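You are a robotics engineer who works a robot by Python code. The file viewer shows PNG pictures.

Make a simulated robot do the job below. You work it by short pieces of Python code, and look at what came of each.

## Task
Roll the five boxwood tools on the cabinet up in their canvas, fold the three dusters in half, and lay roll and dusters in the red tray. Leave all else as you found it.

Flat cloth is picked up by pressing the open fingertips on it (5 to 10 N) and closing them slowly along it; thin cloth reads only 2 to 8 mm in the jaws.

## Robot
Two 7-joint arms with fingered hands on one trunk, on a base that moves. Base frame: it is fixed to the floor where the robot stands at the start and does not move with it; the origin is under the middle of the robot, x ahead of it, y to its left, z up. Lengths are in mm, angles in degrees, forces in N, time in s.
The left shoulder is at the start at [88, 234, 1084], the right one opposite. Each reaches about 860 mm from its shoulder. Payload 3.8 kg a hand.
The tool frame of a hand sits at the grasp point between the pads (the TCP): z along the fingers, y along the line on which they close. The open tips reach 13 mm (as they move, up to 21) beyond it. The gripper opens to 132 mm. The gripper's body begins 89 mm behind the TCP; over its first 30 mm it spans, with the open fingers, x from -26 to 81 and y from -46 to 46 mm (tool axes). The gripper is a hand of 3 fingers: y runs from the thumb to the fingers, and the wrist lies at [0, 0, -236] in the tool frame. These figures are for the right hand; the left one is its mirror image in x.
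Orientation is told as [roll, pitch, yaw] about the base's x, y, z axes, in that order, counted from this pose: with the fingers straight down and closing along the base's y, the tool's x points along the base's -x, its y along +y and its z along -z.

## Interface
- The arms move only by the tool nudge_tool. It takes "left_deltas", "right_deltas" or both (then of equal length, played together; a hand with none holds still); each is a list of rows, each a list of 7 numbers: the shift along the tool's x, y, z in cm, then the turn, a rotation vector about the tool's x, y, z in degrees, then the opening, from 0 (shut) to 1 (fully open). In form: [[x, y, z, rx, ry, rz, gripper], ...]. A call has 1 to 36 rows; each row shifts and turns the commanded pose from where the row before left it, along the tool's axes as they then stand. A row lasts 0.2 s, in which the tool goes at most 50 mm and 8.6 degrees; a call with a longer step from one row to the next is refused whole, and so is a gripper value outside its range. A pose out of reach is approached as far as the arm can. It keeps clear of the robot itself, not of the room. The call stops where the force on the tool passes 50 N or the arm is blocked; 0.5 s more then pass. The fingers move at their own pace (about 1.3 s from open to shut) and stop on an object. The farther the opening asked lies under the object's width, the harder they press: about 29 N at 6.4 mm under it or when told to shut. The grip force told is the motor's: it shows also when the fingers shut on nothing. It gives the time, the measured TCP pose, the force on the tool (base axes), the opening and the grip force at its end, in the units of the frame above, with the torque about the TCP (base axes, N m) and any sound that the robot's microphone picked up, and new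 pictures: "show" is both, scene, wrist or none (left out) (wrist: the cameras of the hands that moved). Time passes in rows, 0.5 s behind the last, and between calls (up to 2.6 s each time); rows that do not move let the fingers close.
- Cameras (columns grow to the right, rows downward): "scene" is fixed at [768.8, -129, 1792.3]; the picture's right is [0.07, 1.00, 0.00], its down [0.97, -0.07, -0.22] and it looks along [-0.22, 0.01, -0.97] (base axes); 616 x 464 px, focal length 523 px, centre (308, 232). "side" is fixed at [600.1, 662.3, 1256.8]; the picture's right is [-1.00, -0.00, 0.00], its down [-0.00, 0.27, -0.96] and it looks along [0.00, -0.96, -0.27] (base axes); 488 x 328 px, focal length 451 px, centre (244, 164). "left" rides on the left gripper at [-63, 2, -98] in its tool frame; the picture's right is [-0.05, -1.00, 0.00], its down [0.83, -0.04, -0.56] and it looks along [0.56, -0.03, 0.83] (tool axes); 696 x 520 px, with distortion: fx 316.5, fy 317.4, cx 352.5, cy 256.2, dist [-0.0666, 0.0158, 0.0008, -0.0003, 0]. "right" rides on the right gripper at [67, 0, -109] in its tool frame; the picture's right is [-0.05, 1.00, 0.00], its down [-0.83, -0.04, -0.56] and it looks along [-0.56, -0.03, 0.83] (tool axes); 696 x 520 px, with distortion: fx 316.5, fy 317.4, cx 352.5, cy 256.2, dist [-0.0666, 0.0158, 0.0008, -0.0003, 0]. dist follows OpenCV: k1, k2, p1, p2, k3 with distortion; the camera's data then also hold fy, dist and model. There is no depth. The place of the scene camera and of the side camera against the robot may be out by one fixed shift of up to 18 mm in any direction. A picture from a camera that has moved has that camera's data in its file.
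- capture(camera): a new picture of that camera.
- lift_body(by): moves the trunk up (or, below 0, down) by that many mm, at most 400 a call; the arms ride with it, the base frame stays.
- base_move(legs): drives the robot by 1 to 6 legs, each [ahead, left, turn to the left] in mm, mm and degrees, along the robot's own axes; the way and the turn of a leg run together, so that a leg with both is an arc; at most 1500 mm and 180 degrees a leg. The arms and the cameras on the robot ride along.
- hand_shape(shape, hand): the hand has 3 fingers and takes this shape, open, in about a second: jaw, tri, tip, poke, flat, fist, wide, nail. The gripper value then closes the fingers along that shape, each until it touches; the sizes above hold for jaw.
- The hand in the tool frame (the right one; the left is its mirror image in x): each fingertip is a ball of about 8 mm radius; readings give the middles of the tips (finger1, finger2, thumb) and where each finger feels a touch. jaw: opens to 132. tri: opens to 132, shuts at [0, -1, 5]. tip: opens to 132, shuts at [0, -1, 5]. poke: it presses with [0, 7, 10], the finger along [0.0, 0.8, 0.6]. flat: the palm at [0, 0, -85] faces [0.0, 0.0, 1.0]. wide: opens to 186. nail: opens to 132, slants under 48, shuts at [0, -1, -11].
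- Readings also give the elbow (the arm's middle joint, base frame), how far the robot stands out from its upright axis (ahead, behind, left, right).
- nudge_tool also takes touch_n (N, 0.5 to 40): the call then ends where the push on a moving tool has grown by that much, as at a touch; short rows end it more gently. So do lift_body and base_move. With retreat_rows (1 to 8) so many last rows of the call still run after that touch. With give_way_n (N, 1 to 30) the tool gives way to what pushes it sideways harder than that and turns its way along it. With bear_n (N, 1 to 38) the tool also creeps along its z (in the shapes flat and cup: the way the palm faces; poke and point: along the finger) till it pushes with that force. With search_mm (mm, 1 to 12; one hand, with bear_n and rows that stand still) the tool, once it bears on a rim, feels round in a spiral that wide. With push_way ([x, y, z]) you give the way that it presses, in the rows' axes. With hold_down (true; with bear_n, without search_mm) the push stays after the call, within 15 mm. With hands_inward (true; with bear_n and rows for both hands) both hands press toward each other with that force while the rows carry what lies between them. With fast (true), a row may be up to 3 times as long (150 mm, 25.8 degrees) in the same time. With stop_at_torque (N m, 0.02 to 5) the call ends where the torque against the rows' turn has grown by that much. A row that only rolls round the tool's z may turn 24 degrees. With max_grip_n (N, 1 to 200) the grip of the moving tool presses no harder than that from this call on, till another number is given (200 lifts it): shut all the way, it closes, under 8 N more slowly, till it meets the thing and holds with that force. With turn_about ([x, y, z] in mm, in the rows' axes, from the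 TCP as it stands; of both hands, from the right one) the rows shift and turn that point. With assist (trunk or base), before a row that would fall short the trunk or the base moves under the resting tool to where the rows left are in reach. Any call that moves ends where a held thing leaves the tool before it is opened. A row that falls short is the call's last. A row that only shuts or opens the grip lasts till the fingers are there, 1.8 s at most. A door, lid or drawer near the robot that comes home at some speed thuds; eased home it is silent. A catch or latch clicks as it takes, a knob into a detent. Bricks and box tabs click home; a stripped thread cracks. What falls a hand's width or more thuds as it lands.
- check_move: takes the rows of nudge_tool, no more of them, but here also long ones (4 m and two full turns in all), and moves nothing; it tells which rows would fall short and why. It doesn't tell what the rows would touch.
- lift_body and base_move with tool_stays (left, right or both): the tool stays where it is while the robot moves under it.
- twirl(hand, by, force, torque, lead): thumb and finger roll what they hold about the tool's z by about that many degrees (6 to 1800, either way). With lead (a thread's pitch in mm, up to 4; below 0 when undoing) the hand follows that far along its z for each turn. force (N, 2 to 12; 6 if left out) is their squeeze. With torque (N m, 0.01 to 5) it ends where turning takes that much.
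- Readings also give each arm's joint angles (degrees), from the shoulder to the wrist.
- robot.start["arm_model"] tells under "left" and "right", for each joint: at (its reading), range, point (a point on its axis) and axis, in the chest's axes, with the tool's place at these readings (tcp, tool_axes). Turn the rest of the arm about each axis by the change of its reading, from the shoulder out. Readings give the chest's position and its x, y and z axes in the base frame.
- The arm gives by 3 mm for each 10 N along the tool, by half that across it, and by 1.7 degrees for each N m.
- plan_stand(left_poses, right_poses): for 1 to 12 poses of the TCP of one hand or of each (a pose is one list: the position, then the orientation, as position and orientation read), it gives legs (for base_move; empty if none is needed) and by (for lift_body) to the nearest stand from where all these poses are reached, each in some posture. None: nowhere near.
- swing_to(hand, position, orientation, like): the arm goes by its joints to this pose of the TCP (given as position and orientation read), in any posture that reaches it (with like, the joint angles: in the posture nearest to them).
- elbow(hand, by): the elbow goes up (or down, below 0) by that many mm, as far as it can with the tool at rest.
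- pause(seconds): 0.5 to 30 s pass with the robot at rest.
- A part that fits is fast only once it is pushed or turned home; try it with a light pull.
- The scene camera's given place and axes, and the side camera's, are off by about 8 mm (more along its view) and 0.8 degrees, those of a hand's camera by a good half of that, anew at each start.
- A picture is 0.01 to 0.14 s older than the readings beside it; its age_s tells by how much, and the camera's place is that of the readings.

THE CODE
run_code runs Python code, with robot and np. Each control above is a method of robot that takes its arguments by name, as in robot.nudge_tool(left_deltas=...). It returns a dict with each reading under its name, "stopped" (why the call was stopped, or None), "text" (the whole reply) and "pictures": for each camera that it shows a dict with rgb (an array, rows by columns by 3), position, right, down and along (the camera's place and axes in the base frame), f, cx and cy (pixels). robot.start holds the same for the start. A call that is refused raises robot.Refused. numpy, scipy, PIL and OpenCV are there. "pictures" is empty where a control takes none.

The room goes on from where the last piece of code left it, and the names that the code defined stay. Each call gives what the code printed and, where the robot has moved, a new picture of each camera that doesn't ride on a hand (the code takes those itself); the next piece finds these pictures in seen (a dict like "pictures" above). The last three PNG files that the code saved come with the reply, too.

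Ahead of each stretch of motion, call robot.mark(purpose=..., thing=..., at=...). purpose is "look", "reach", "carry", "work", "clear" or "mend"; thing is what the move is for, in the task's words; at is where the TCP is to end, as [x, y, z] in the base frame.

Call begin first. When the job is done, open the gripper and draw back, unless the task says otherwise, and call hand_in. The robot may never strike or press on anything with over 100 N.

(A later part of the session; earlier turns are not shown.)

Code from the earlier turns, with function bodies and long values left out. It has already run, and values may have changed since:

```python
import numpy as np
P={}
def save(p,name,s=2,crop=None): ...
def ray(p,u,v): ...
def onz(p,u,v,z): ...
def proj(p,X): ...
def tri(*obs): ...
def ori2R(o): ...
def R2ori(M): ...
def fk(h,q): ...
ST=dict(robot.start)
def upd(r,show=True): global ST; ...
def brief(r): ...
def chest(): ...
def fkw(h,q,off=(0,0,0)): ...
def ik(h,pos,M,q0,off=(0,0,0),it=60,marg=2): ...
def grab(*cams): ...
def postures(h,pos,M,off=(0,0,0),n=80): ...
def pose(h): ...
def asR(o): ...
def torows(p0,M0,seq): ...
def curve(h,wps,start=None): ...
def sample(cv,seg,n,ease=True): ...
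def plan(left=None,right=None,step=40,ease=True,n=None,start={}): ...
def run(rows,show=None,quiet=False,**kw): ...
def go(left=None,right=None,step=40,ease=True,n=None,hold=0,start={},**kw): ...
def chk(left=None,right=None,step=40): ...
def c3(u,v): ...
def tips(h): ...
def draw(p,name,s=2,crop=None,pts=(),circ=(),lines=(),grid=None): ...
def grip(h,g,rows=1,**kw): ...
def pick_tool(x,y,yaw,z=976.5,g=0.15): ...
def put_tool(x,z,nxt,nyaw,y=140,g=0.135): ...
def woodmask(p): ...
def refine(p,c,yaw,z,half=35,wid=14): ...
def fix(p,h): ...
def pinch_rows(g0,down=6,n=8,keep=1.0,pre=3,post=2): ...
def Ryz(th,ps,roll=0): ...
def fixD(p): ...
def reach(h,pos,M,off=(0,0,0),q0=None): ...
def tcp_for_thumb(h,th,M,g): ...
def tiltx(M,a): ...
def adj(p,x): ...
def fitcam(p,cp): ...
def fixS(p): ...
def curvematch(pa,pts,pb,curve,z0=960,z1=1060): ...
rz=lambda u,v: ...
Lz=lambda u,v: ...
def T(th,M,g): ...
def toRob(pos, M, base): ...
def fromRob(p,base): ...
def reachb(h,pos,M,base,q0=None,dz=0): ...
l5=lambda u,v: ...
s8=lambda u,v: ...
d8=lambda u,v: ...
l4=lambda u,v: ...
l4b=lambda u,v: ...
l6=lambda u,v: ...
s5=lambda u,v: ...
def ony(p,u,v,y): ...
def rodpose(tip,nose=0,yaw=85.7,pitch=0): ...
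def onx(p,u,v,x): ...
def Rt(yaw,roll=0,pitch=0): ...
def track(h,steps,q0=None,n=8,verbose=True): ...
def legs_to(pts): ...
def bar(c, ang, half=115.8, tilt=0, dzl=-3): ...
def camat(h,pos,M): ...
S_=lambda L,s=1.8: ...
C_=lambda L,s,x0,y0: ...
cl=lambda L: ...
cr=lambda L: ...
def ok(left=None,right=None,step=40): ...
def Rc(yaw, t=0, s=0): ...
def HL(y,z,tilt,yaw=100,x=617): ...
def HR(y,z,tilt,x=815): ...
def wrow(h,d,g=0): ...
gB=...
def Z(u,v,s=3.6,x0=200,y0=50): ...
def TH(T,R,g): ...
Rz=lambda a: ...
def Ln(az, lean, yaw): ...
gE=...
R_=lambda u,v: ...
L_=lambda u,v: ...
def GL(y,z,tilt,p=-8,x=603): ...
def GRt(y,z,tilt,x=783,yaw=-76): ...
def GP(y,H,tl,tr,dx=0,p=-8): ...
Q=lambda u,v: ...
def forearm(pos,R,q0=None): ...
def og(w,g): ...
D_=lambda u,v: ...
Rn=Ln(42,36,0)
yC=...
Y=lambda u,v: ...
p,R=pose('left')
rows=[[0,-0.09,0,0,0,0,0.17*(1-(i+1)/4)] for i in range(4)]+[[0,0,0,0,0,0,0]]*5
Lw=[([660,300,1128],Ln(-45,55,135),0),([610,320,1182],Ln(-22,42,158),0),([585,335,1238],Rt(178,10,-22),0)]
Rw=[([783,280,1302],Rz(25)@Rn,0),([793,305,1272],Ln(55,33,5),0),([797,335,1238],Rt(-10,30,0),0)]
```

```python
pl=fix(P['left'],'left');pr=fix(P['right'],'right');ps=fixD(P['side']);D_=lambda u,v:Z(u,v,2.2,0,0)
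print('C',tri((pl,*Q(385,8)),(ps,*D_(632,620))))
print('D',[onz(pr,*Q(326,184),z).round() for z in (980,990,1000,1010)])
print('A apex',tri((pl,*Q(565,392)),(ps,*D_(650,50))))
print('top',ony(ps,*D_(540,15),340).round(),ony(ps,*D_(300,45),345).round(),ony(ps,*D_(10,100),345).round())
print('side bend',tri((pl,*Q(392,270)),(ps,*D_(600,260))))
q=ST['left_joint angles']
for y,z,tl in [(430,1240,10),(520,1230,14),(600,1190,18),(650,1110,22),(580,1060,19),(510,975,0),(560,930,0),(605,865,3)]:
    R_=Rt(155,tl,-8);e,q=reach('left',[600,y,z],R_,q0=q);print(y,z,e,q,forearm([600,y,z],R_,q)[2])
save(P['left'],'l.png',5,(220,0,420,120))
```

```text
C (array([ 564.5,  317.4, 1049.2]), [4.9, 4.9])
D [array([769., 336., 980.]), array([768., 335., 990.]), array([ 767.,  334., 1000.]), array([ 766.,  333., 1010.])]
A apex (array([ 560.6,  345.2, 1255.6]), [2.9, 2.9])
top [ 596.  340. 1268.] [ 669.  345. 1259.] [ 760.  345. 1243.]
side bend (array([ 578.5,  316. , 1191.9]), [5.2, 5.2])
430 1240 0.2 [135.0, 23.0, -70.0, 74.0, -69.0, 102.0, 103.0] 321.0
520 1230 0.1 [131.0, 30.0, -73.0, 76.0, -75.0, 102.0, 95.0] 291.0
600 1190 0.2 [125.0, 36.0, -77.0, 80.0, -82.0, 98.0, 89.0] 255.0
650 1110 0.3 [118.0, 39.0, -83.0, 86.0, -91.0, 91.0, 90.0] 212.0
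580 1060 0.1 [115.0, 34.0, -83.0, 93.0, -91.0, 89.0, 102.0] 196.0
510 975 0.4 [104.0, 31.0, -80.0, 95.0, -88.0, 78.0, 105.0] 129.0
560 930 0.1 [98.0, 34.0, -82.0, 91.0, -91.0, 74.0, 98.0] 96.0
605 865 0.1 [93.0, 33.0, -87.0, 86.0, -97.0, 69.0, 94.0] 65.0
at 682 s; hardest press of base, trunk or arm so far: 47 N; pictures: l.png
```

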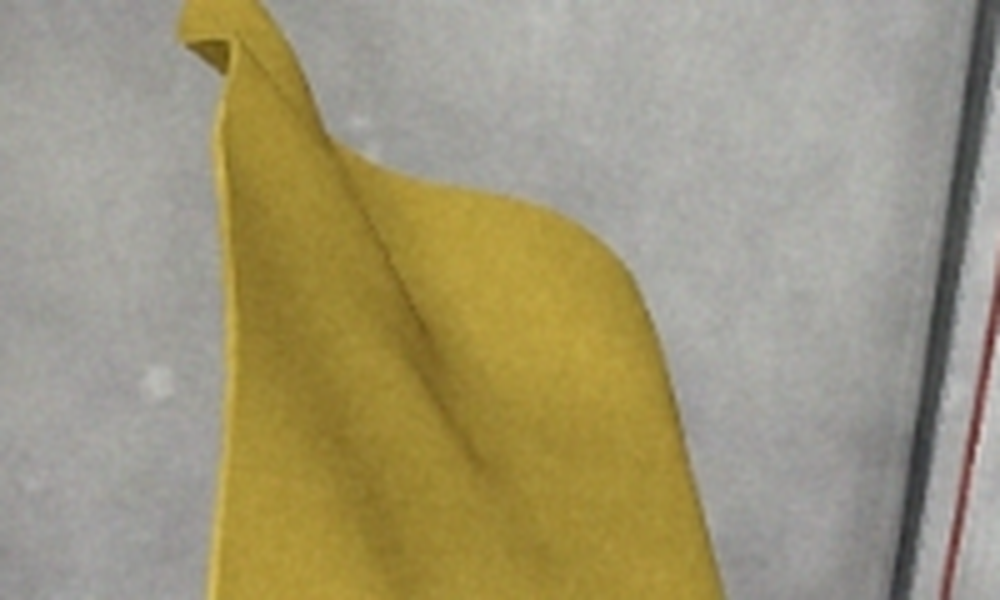

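```python
grab('side','left','scene')
save(P['left'],'l.png',5,(220,0,420,120));save(P['side'],'s.png',7,(180,190,330,328));save(P['scene'],'sc.png',8,(540,150,616,280))
```

```text
at 683 s; hardest press of base, trunk or arm so far: 47 N; pictures: l.png, s.png, sc.png
```

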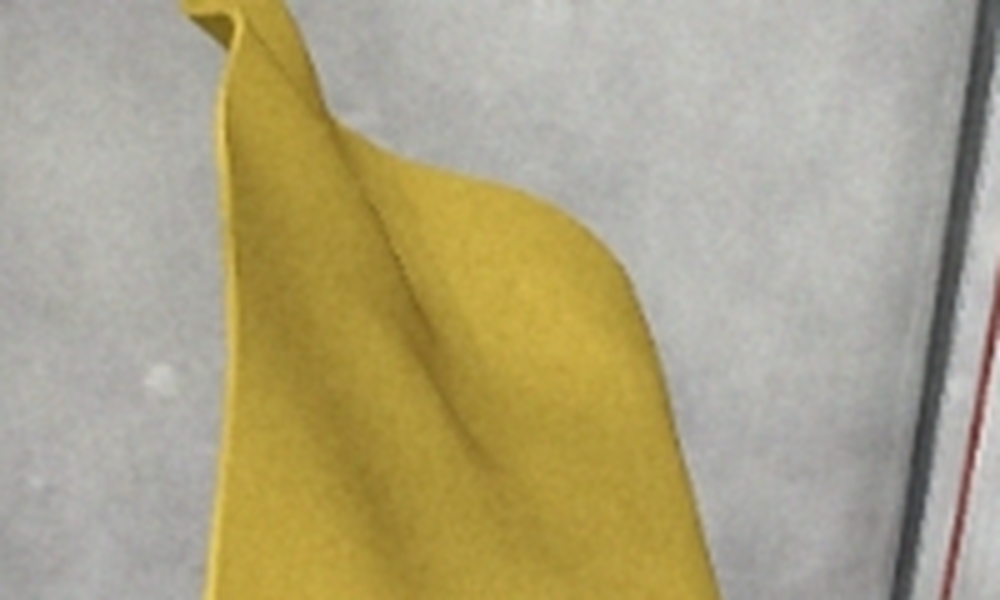

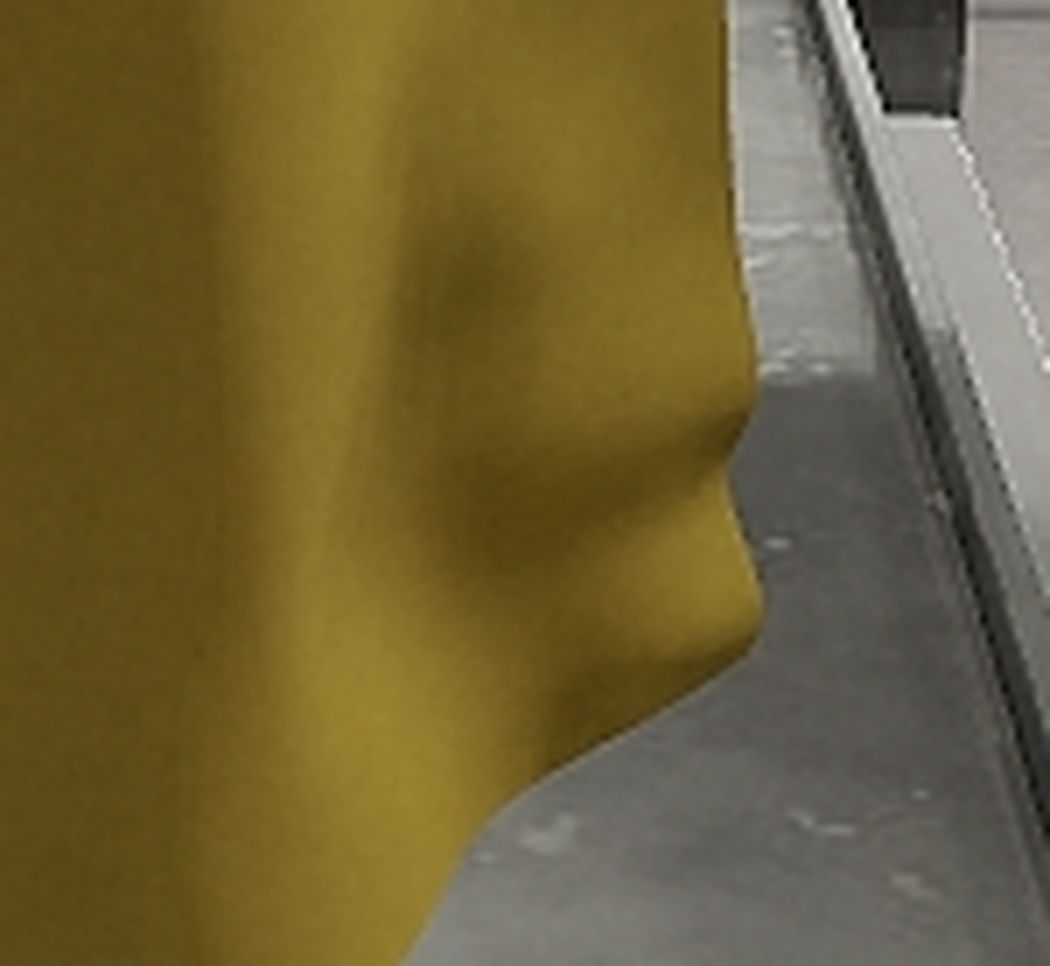

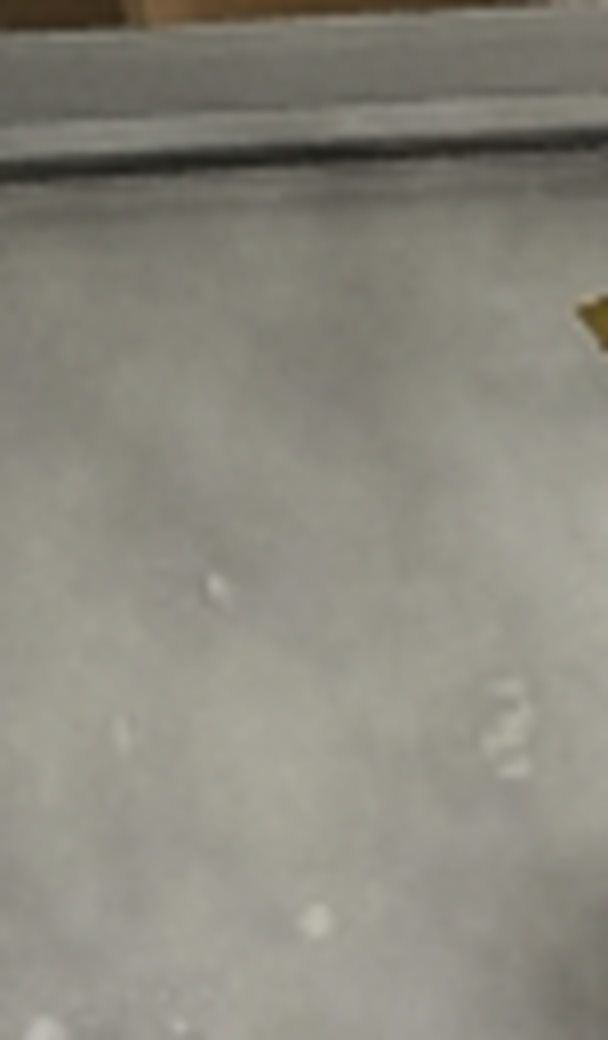

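```python
def YL(y,z,tilt,x=602,yaw=158,p=-8): return ([x,y,z],Rt(yaw,tilt,p),0)
def YR(y,z,tilt,x=814,yaw=8): return ([x,y,z],Rt(yaw,tilt),0)
Lw=[YL(430,1228,10,590,168,-18),YL(520,1210,12,597,160,-12),YL(590,1165,15),YL(635,1122,17)]
Rw=[YR(430,1245,30,802,-2),YR(520,1234,30,809,5),YR(590,1190,29),YR(635,1147,28)]
robot.mark(purpose='carry',thing='yellow duster',at=[708,635,1135])
if ok(Lw,Rw):
    r=go(Lw,Rw,step=22,hold=3,show='wrist');print(ST['left_elbow'])
    save(P['left'],'l.png',1.5);save(P['right'],'r.png',1.5)
```

```text
t 687.3 stopped: None
  left [602.0, 635.6, 1121.1] [-18.6, 0.9, 156.8] F [0.3, -0.1, 0.3] w 0.0 gf 16.0 q [117.5, 38.6, -80.3, 83.7, -86.1, 91.6, 91.6]
  right [813.7, 635.5, 1146.8] [28.0, -4.2, 7.1] F [-0.2, -0.2, 0.3] w 2.5 gf 11.6 q [98.4, 38.4, -45.6, 50.1, 81.8, -87.2, -21.7]
[288.8, 670.2, 1324.1]
at 687 s; hardest press of base, trunk or arm so far: 47 N; pictures: scene, side, l.png, r.png
```

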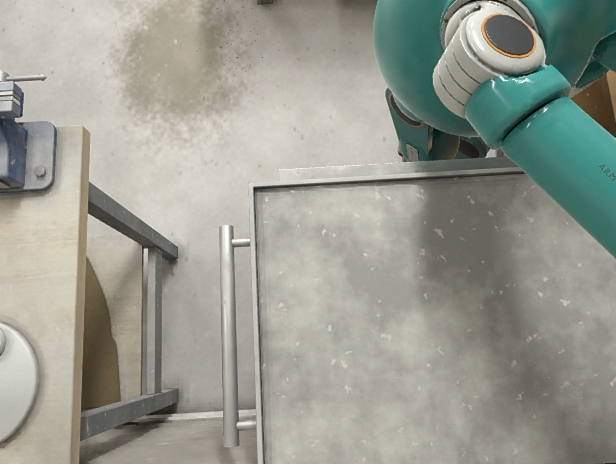

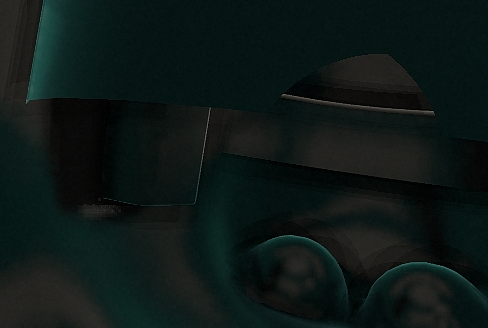

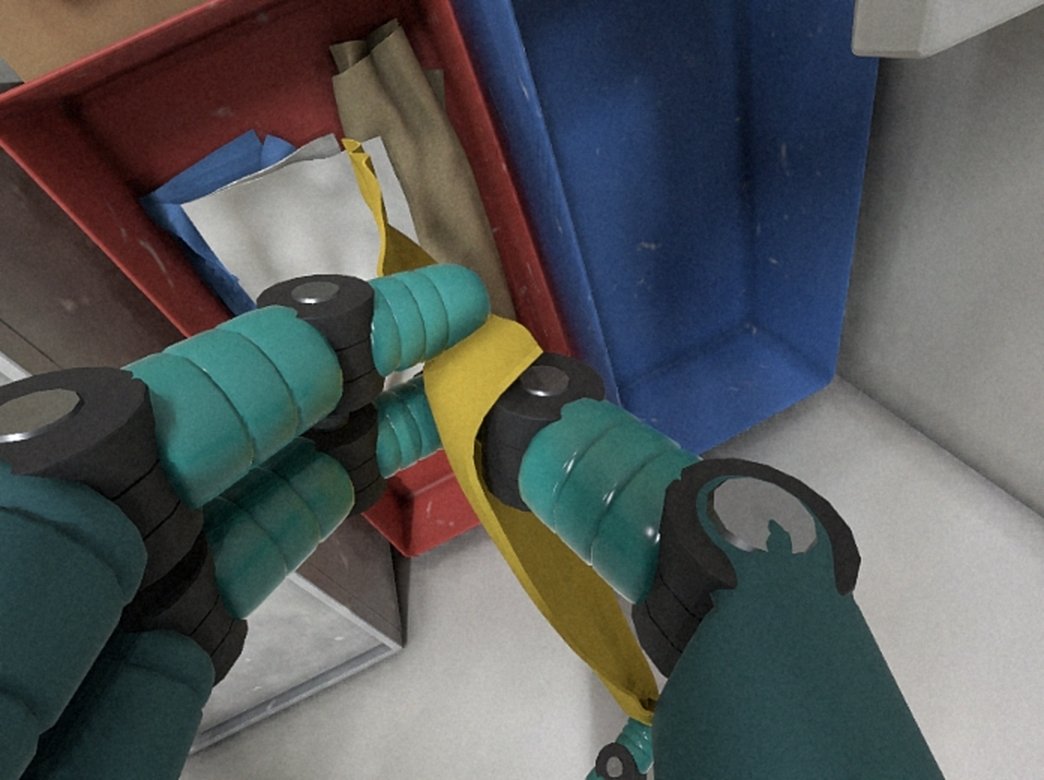

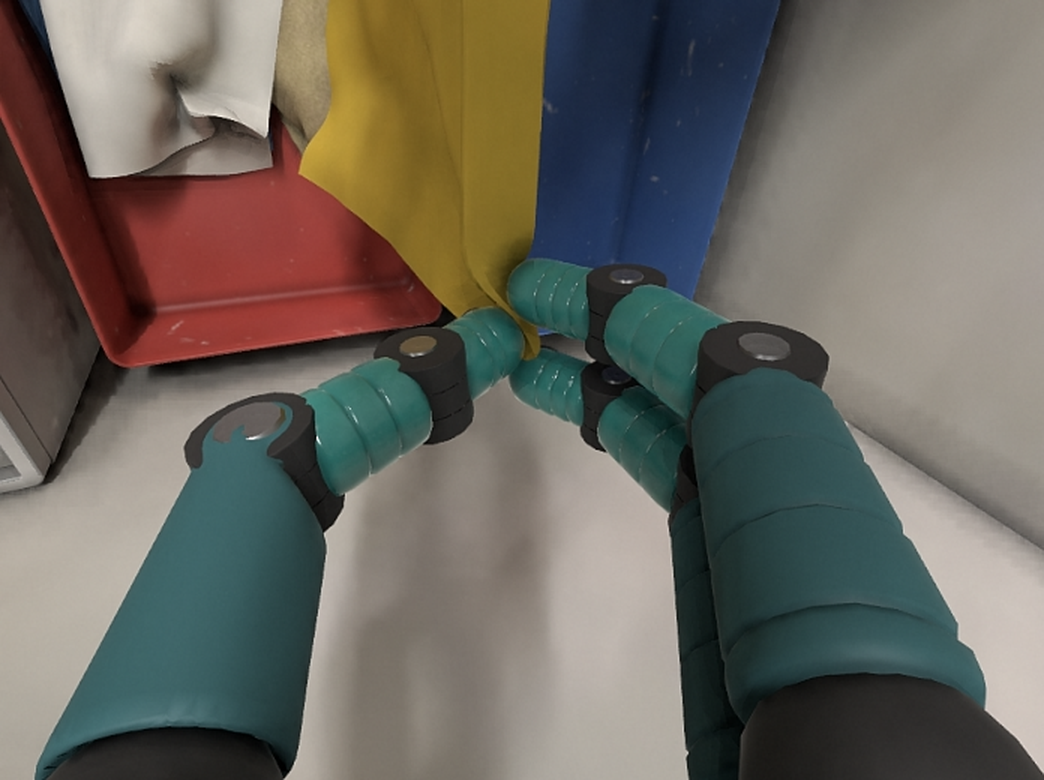

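```python
pl=fix(P['left'],'left');pr=fix(P['right'],'right')
print('C',[onz(pl,*Q(344,140),z).round().tolist() for z in (900,915,930)])
print('D',[onz(pr,*Q(299,173),z).round().tolist() for z in (890,905,920)])
print('bottom mid',onz(pr,*Q(328,50),900).round(),onz(pl,*Q(420,250),900).round())
q=ST['left_joint angles']
for y,z,tl in [(650,1090,17),(595,1050,16),(555,1010,13),(512,965,0),(560,935,2),(590,890,8),(598,868,10)]:
    R_=Rt(165,tl,-8);e,q=reach('left',[602,y,z],R_,q0=q);print(y,z,e,q,forearm([602,y,z],R_,q))
```

```text
C [[585.0, 626.0, 900.0], [583.0, 626.0, 915.0], [581.0, 627.0, 930.0]]
D [[825.0, 615.0, 890.0], [822.0, 614.0, 905.0], [819.0, 613.0, 920.0]]
bottom mid [758. 639. 900.] [657. 634. 900.]
650 1090 0.0 [115.0, 39.0, -82.0, 85.0, -89.0, 89.0, 98.0] (array([ 286.,  679., 1308.]), array([ 569.,  582., 1313.]), np.float64(196.0), array([ 286.,  679., 1308.]))
595 1050 0.1 [113.0, 35.0, -83.0, 91.0, -90.0, 87.0, 109.0] (array([ 305.,  670., 1294.]), array([ 569.,  531., 1275.]), np.float64(185.0), array([ 305.,  670., 1294.]))
555 1010 0.0 [110.0, 32.0, -83.0, 94.0, -91.0, 84.0, 115.0] (array([ 320.,  665., 1273.]), array([ 569.,  502., 1238.]), np.float64(166.0), array([ 320.,  665., 1273.]))
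512 965 0.1 [103.0, 31.0, -81.0, 94.0, -88.0, 77.0, 115.0] (array([ 320.,  674., 1233.]), array([ 569.,  512., 1199.]), np.float64(125.0), array([ 320.,  674., 1233.]))
560 935 0.0 [100.0, 33.0, -83.0, 91.0, -91.0, 75.0, 109.0] (array([ 307.,  687., 1217.]), array([ 569.,  552., 1169.]), np.float64(106.0), array([ 307.,  687., 1217.]))
590 890 0.0 [97.0, 32.0, -88.0, 89.0, -99.0, 72.0, 110.0] (array([ 310.,  686., 1198.]), array([ 569.,  557., 1121.]), np.float64(89.0), array([ 319.,  681., 1196.]))
598 868 0.0 [96.0, 30.0, -90.0, 88.0, -102.0, 71.0, 111.0] (array([ 313.,  683., 1188.]), array([ 569.,  557., 1098.]), np.float64(81.0), array([ 322.,  679., 1185.]))
at 687 s; hardest press of base, trunk or arm so far: 47 N; pictures: none, as the robot has not moved
```

```python
def YP(y,H,tl,tr): return YL(y+5,H+212,tl,603,162),YR(y+18,H+242,tr,815,6)
W=[YP(657,872,18,31),YP(630,847,18,31),YP(590,831,17,28),YP(553,794,13,24)]
Lw=[w[0] for w in W];Rw=[w[1] for w in W]
robot.mark(purpose='work',thing='yellow duster',at=[709,565,1021])
if ok(Lw,Rw):
    r=go(Lw,Rw,step=11,hold=2,show='wrist');print(ST['left_elbow'])
    save(P['left'],'l.png',1.5);save(P['right'],'r.png',1.5)
```

```text
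t 691.6 stopped: None
  left [603.4, 557.7, 1006.1] [-14.9, 3.6, 160.6] F [0.5, 0.1, 0.3] w 0.0 gf 16.2 q [110.5, 31.7, -84.4, 93.6, -91.2, 82.6, 111.4]
  right [815.0, 570.1, 1036.6] [23.9, -1.8, 5.6] F [0.0, -0.1, 0.3] w 2.5 gf 12.0 q [82.2, 48.4, -46.3, 72.2, 82.1, -83.8, -13.3]
[319.9, 665.0, 1274.0]
at 692 s; hardest press of base, trunk or arm so far: 47 N; pictures: scene, side, l.png, r.png
```

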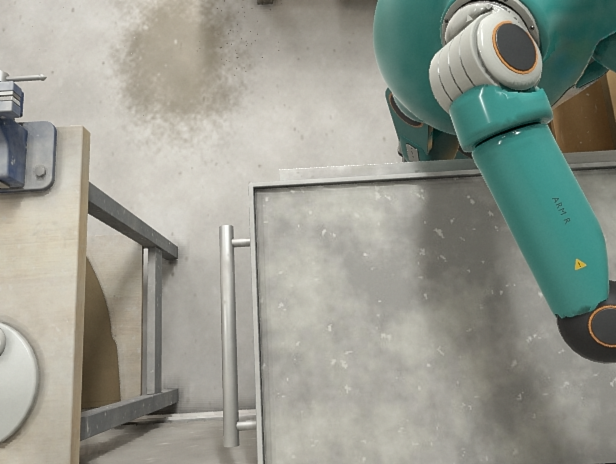

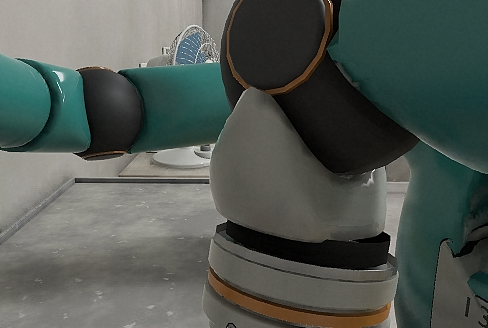

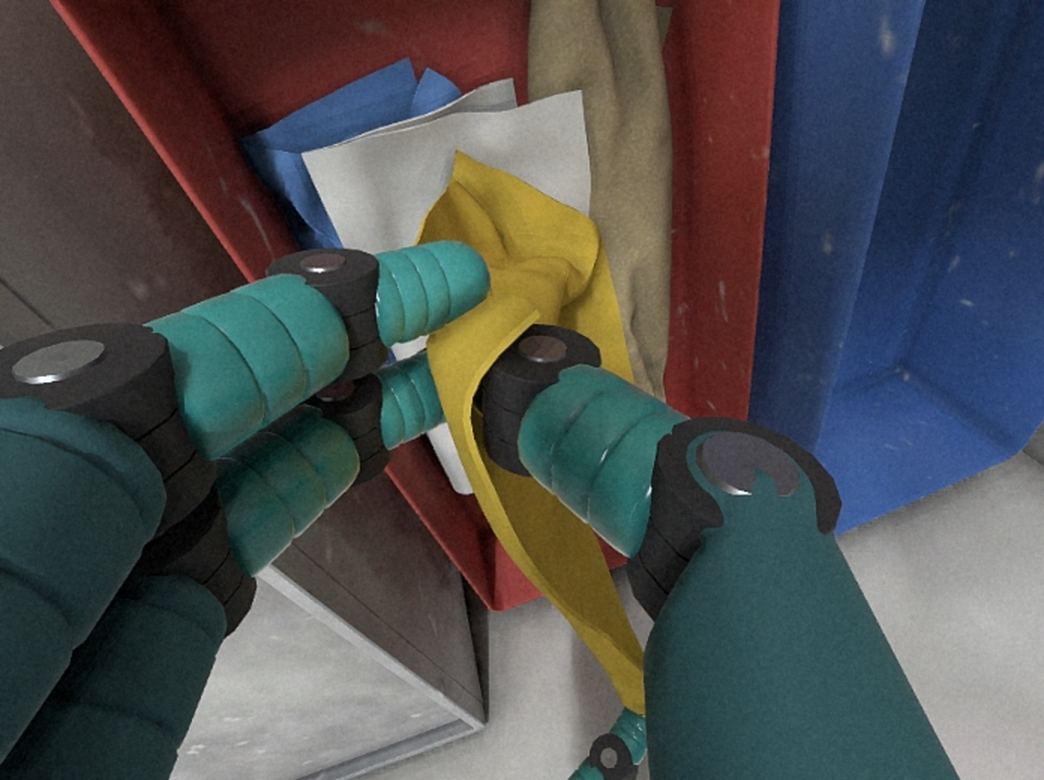

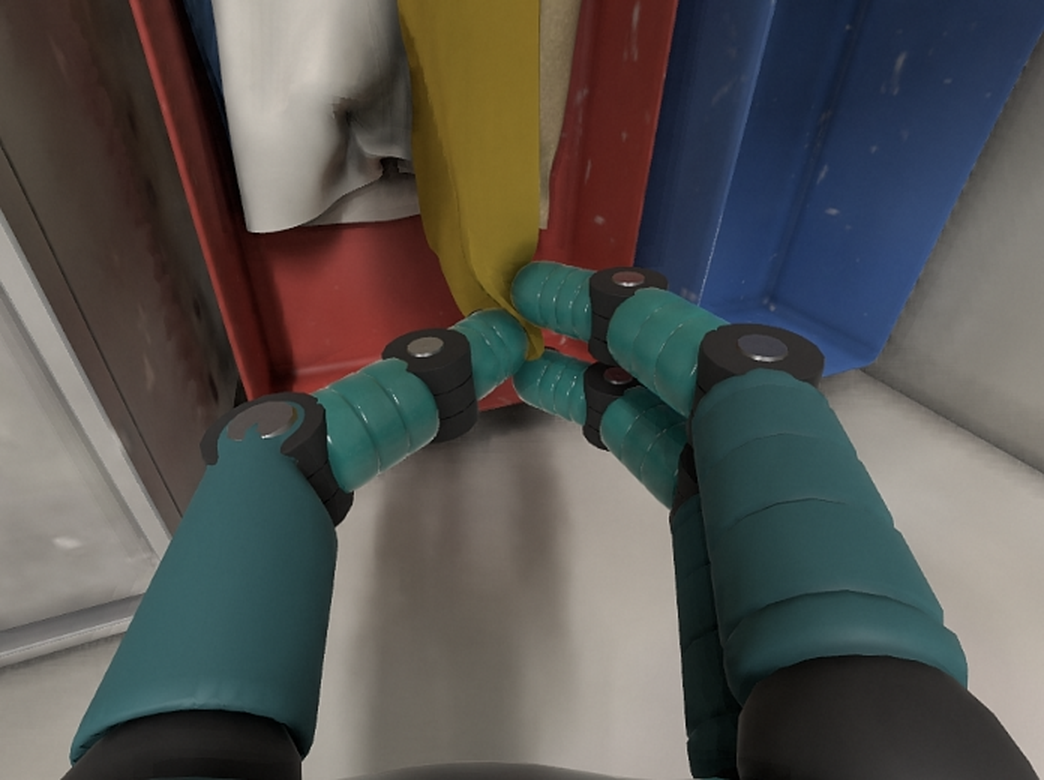

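```python
pl=fix(P['left'],'left');pr=fix(P['right'],'right')
for uv in [(457,150),(530,188),(590,222),(600,240),(615,300),(630,370),(452,182),(420,240)]: print(uv,onz(pl,*Q(*uv),845).round())
print(onz(pr,*Q(412,120),850).round(),onz(pr,*Q(425,235),850).round())
save(P['left'],'l.png',7,(265,85,425,235))
```

```text
(457, 150) [606. 580. 845.]
(530, 188) [634. 608. 845.]
(590, 222) [663. 636. 845.]
(600, 240) [675. 639. 845.]
(615, 300) [716. 642. 845.]
(630, 370) [776. 645. 845.]
(452, 182) [618. 573. 845.]
(420, 240) [639. 548. 845.]
[781. 587. 850.] [842. 591. 850.]
at 692 s; hardest press of base, trunk or arm so far: 47 N; pictures: l.png
```

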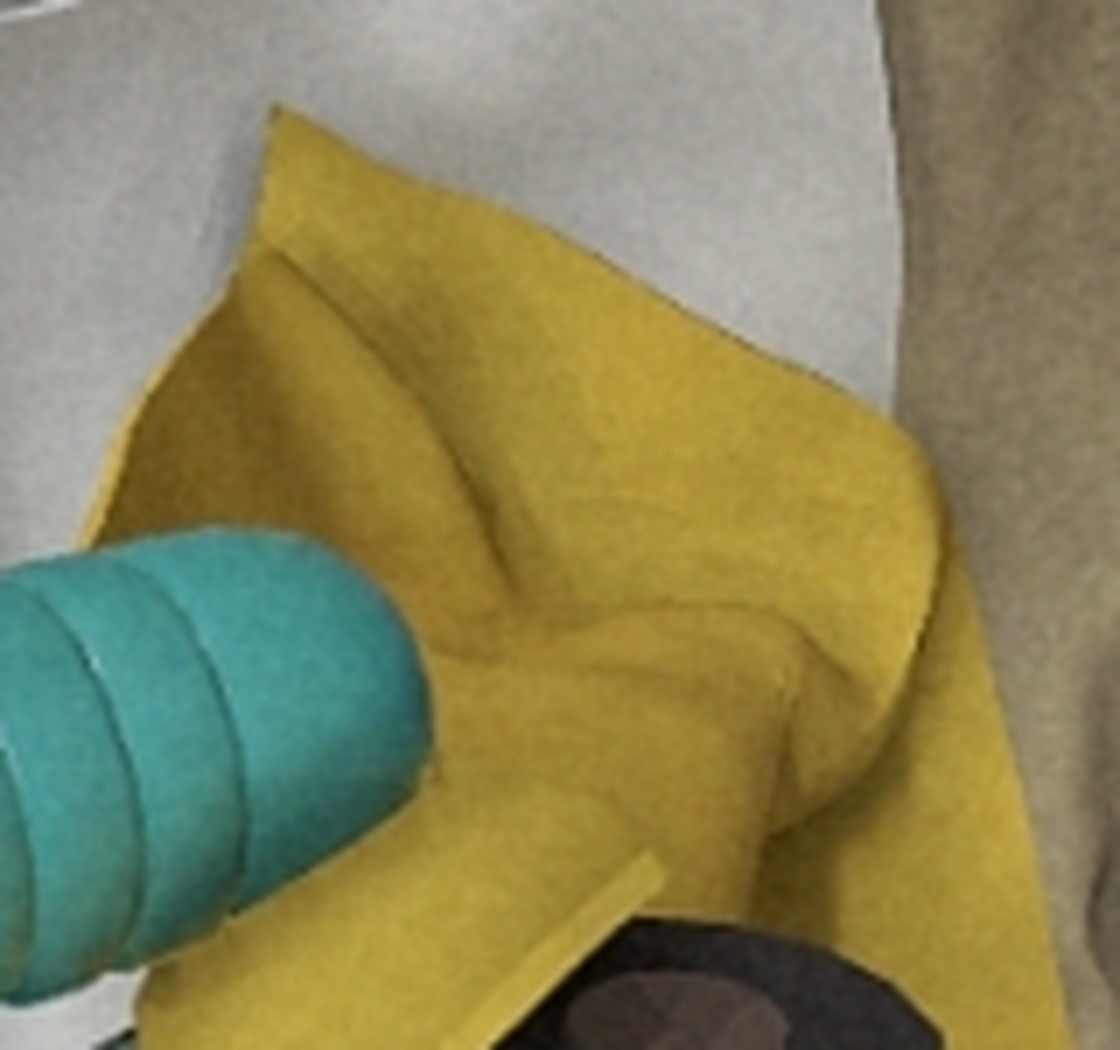

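```python
Lw=[YL(590,1050,16,603,162),YL(640,1088,19,605,162),YL(678,1080,21,607,162),YL(672,1050,21,605,162),YL(652,1031,20,603,162),YL(618,1018,18,602,162),YL(580,996,15,602,162)]
Rw=[YR(598,1070,27,815,6),YR(630,1100,29,815,6),YR(648,1103,30,814,6),YR(645,1092,30,813,6),YR(630,1082,29,811,6),YR(600,1070,27,811,6),YR(570,1044,24,811,6)]
print([round(np.linalg.norm(np.array(a[0])-b[0])) for a,b in zip(Lw,Rw)])
robot.mark(purpose='mend',thing='yellow duster',at=[602,580,996])
if ok(Lw,Rw):
    r=go(Lw,Rw,step=13,hold=2,show='wrist');print(ST['left_elbow'])
    save(P['left'],'l.png',1.5);save(P['right'],'r.png',1.5)
```

```text
[213, 211, 210, 214, 215, 216, 215]
t 696.9 stopped: None
  left [601.4, 579.7, 995.7] [-16.8, 2.6, 160.6] F [0.3, 0.0, 0.4] w 0.0 gf 16.1 q [109.5, 32.7, -86.0, 93.4, -93.5, 82.4, 110.2]
  right [810.7, 569.7, 1043.7] [23.8, -2.8, 5.3] F [0.0, 0.0, 0.3] w 2.5 gf 12.1 q [82.8, 48.9, -46.8, 74.0, 81.7, -84.1, -11.5]
[315.9, 670.1, 1270.0]
at 697 s; hardest press of base, trunk or arm so far: 47 N; pictures: scene, side, l.png, r.png
```

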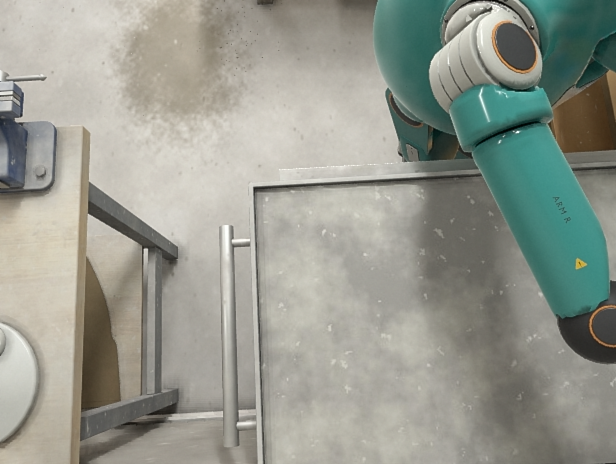

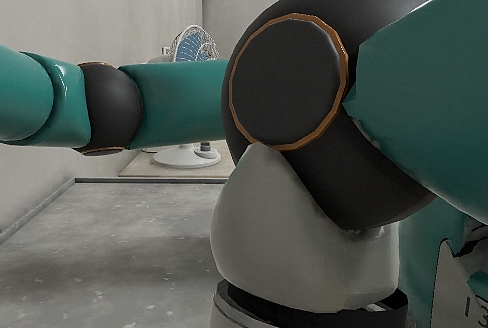

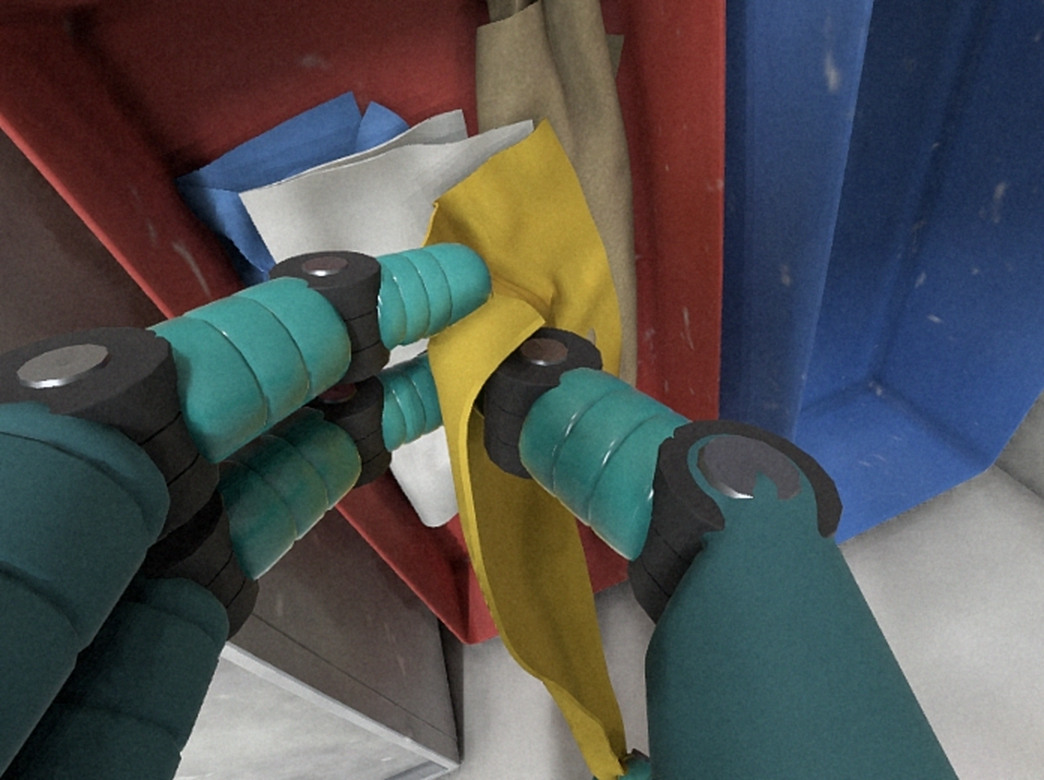

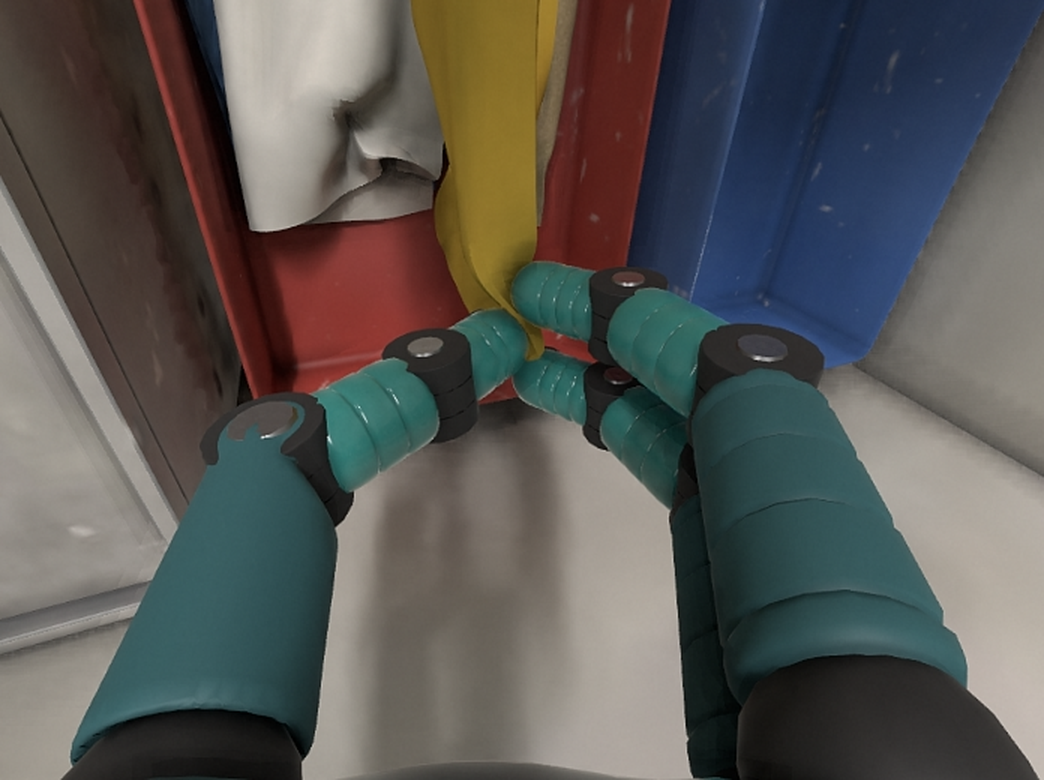

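```python
pl=fix(P['left'],'left');pr=fix(P['right'],'right')
for uv,z in [((545,120),842),((575,175),850),((605,240),858),((620,330),860),((437,203),848)]: print(uv,onz(pl,*Q(*uv),z).round())
for uv in [(556,2),(548,70),(538,110)]: print(onz(pr,*Q(*uv),858).round())
save(P['left'],'l.png',6,(260,65,440,245))
```

```text
(545, 120) [601. 650. 842.]
(575, 175) [627. 656. 850.]
(605, 240) [661. 663. 858.]
(620, 330) [717. 662. 860.]
(437, 203) [617. 590. 848.]
[723. 665. 858.]
[754. 663. 858.]
[774. 658. 858.]
at 697 s; hardest press of base, trunk or arm so far: 47 N; pictures: l.png
```

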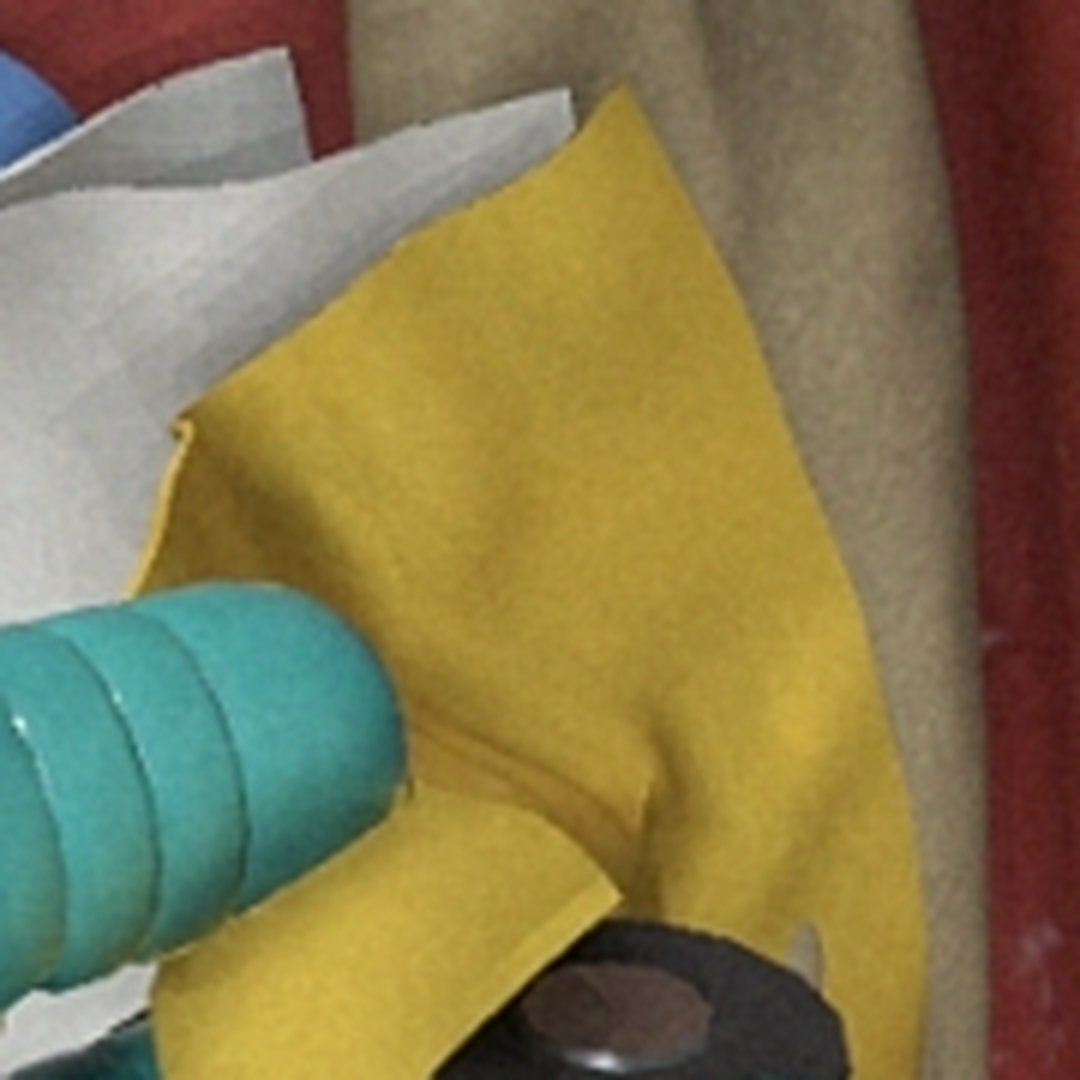

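```python
Lw=[YL(548,972,9,610,165),YL(520,946,2,615,168)]
Rw=[YR(545,1005,20,818,4),YR(522,962,14,823,2)]
print([round(np.linalg.norm(np.array(a[0])-b[0])) for a,b in zip(Lw,Rw)])
robot.mark(purpose='work',thing='yellow duster',at=[719,521,954])
if ok(Lw,Rw):
    r=go(Lw,Rw,step=11,hold=1,show='wrist');print(ST['left_elbow'])
    save(P['left'],'l.png',1.5);save(P['right'],'r.png',1.5)
for y,z,t in [(600,930,12),(630,895,18),(642,872,20)]: print(reach('right',[826,y,z],Rt(0,t)))
```

```text
[211, 209]
t 699.6 stopped: None
  left [615.7, 519.9, 946.2] [-3.8, 7.2, 167.6] F [0.3, 0.1, 0.3] w 0.0 gf 15.3 q [102.6, 28.0, -83.2, 89.8, -90.5, 75.9, 116.4]
  right [822.8, 521.6, 962.3] [13.8, -0.5, 2.0] F [0.0, -0.2, 0.3] w 2.5 gf 11.9 q [77.1, 49.6, -50.2, 74.0, 79.9, -86.6, -10.2]
[331.1, 666.1, 1225.1]
(np.float64(0.1), [85.0, 32.0, -54.0, 45.0, 76.0, -83.0, -18.0])
(np.float64(0.2), [82.0, 28.0, -53.0, 40.0, 76.0, -74.0, -21.0])
(np.float64(0.0), [82.0, 25.0, -52.0, 34.0, 75.0, -69.0, -25.0])
at 700 s; hardest press of base, trunk or arm so far: 47 N; pictures: scene, side, l.png, r.png
```

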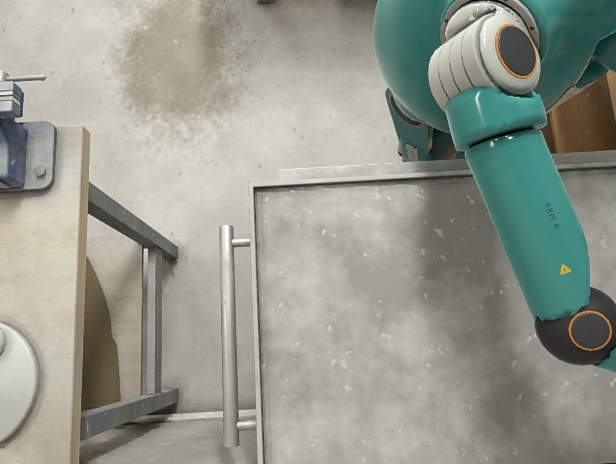

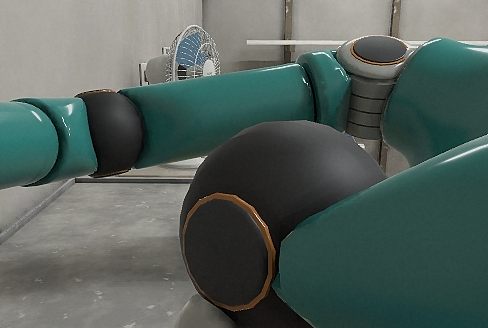

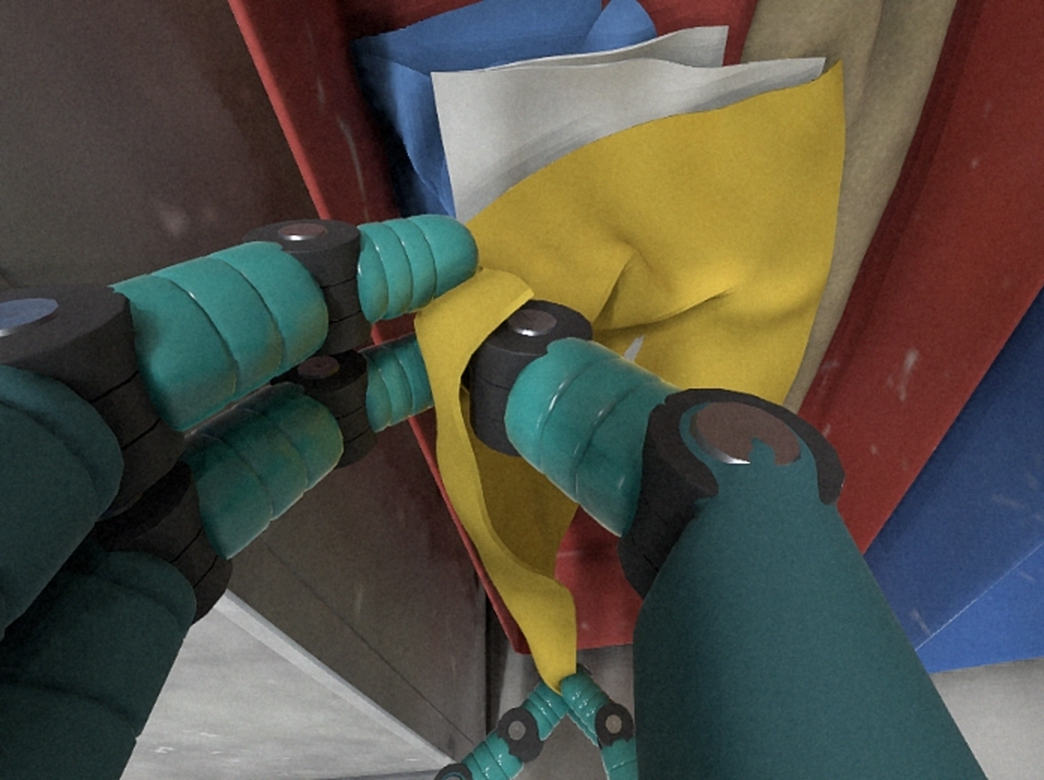

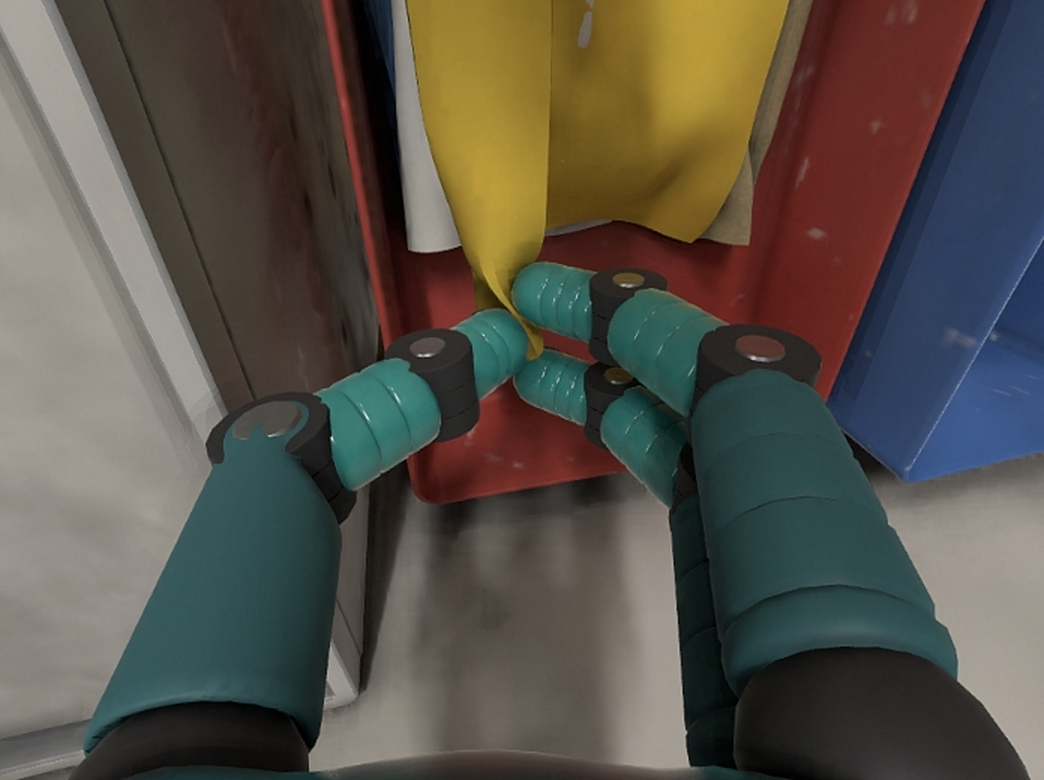

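```python
pl=fix(P['left'],'left');pr=fix(P['right'],'right')
for uv,z in [((841,60),842),((700,110),845),((600,140),847),((520,180),850),((470,222),855),((838,240),858),((795,385),860)]: print(uv,onz(pl,*Q(*uv),z).round())
for uv,z in [((787,2),858),((750,150),852),((692,242),838),((692,242),848),((615,220),845),((548,228),848)]: print(uv,onz(pr,*Q(*uv),z).round())
```

```text
(841, 60) [601. 650. 842.]
(700, 110) [609. 601. 845.]
(600, 140) [613. 566. 847.]
(520, 180) [621. 537. 850.]
(470, 222) [631. 517. 855.]
(838, 240) [660. 655. 858.]
(795, 385) [733. 653. 860.]
(787, 2) [741. 657. 858.]
(750, 150) [797. 658. 852.]
(692, 242) [844. 644. 838.]
(692, 242) [841. 637. 848.]
(615, 220) [827. 595. 845.]
(548, 228) [828. 561. 848.]
at 700 s; hardest press of base, trunk or arm so far: 47 N; pictures: none, as the robot has not moved
```

```python
Lw=[YL(548,944,2,617,170),YL(578,924,3,619,172),YL(600,896,5,620,174),YL(609,878,6,621,175)]
Rw=[YR(552,958,12,826,0),YR(587,941,12,828,-4),YR(613,912,14,829,-8),YR(627,886,16,830,-10)]
q=ST['left_joint angles']
for w in Lw+[YL(612,858,6,621,175)]:
    e,q=reach('left',w[0],w[1],q0=q);print(forearm(w[0],w[1],q)[2],end=' ')
robot.mark(purpose='work',thing='yellow duster',at=[725,620,865])
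if ok(Lw,Rw):
    r=go(Lw,Rw,step=10,hold=1,show='wrist');print(ST['left_elbow'])
    save(P['left'],'l.png',1.5);save(P['right'],'r.png',1.5)
```

```text
115.0 102.0 89.0 81.0 72.0 t 703.1 stopped: None
  left [620.9, 608.6, 877.5] [-6.5, 7.4, 174.0] F [0.4, -0.1, 0.2] w 0.0 gf 15.9 q [95.5, 29.9, -87.6, 81.1, -96.7, 70.6, 112.4]
  right [829.2, 627.0, 885.6] [15.9, 2.7, -9.8] F [-0.1, 0.0, 0.2] w 2.5 gf 12.2 q [83.2, 25.9, -52.3, 34.8, 74.4, -74.7, -13.6]
[315.0, 682.1, 1185.0]
at 703 s; hardest press of base, trunk or arm so far: 47 N; pictures: scene, side, l.png, r.png
```

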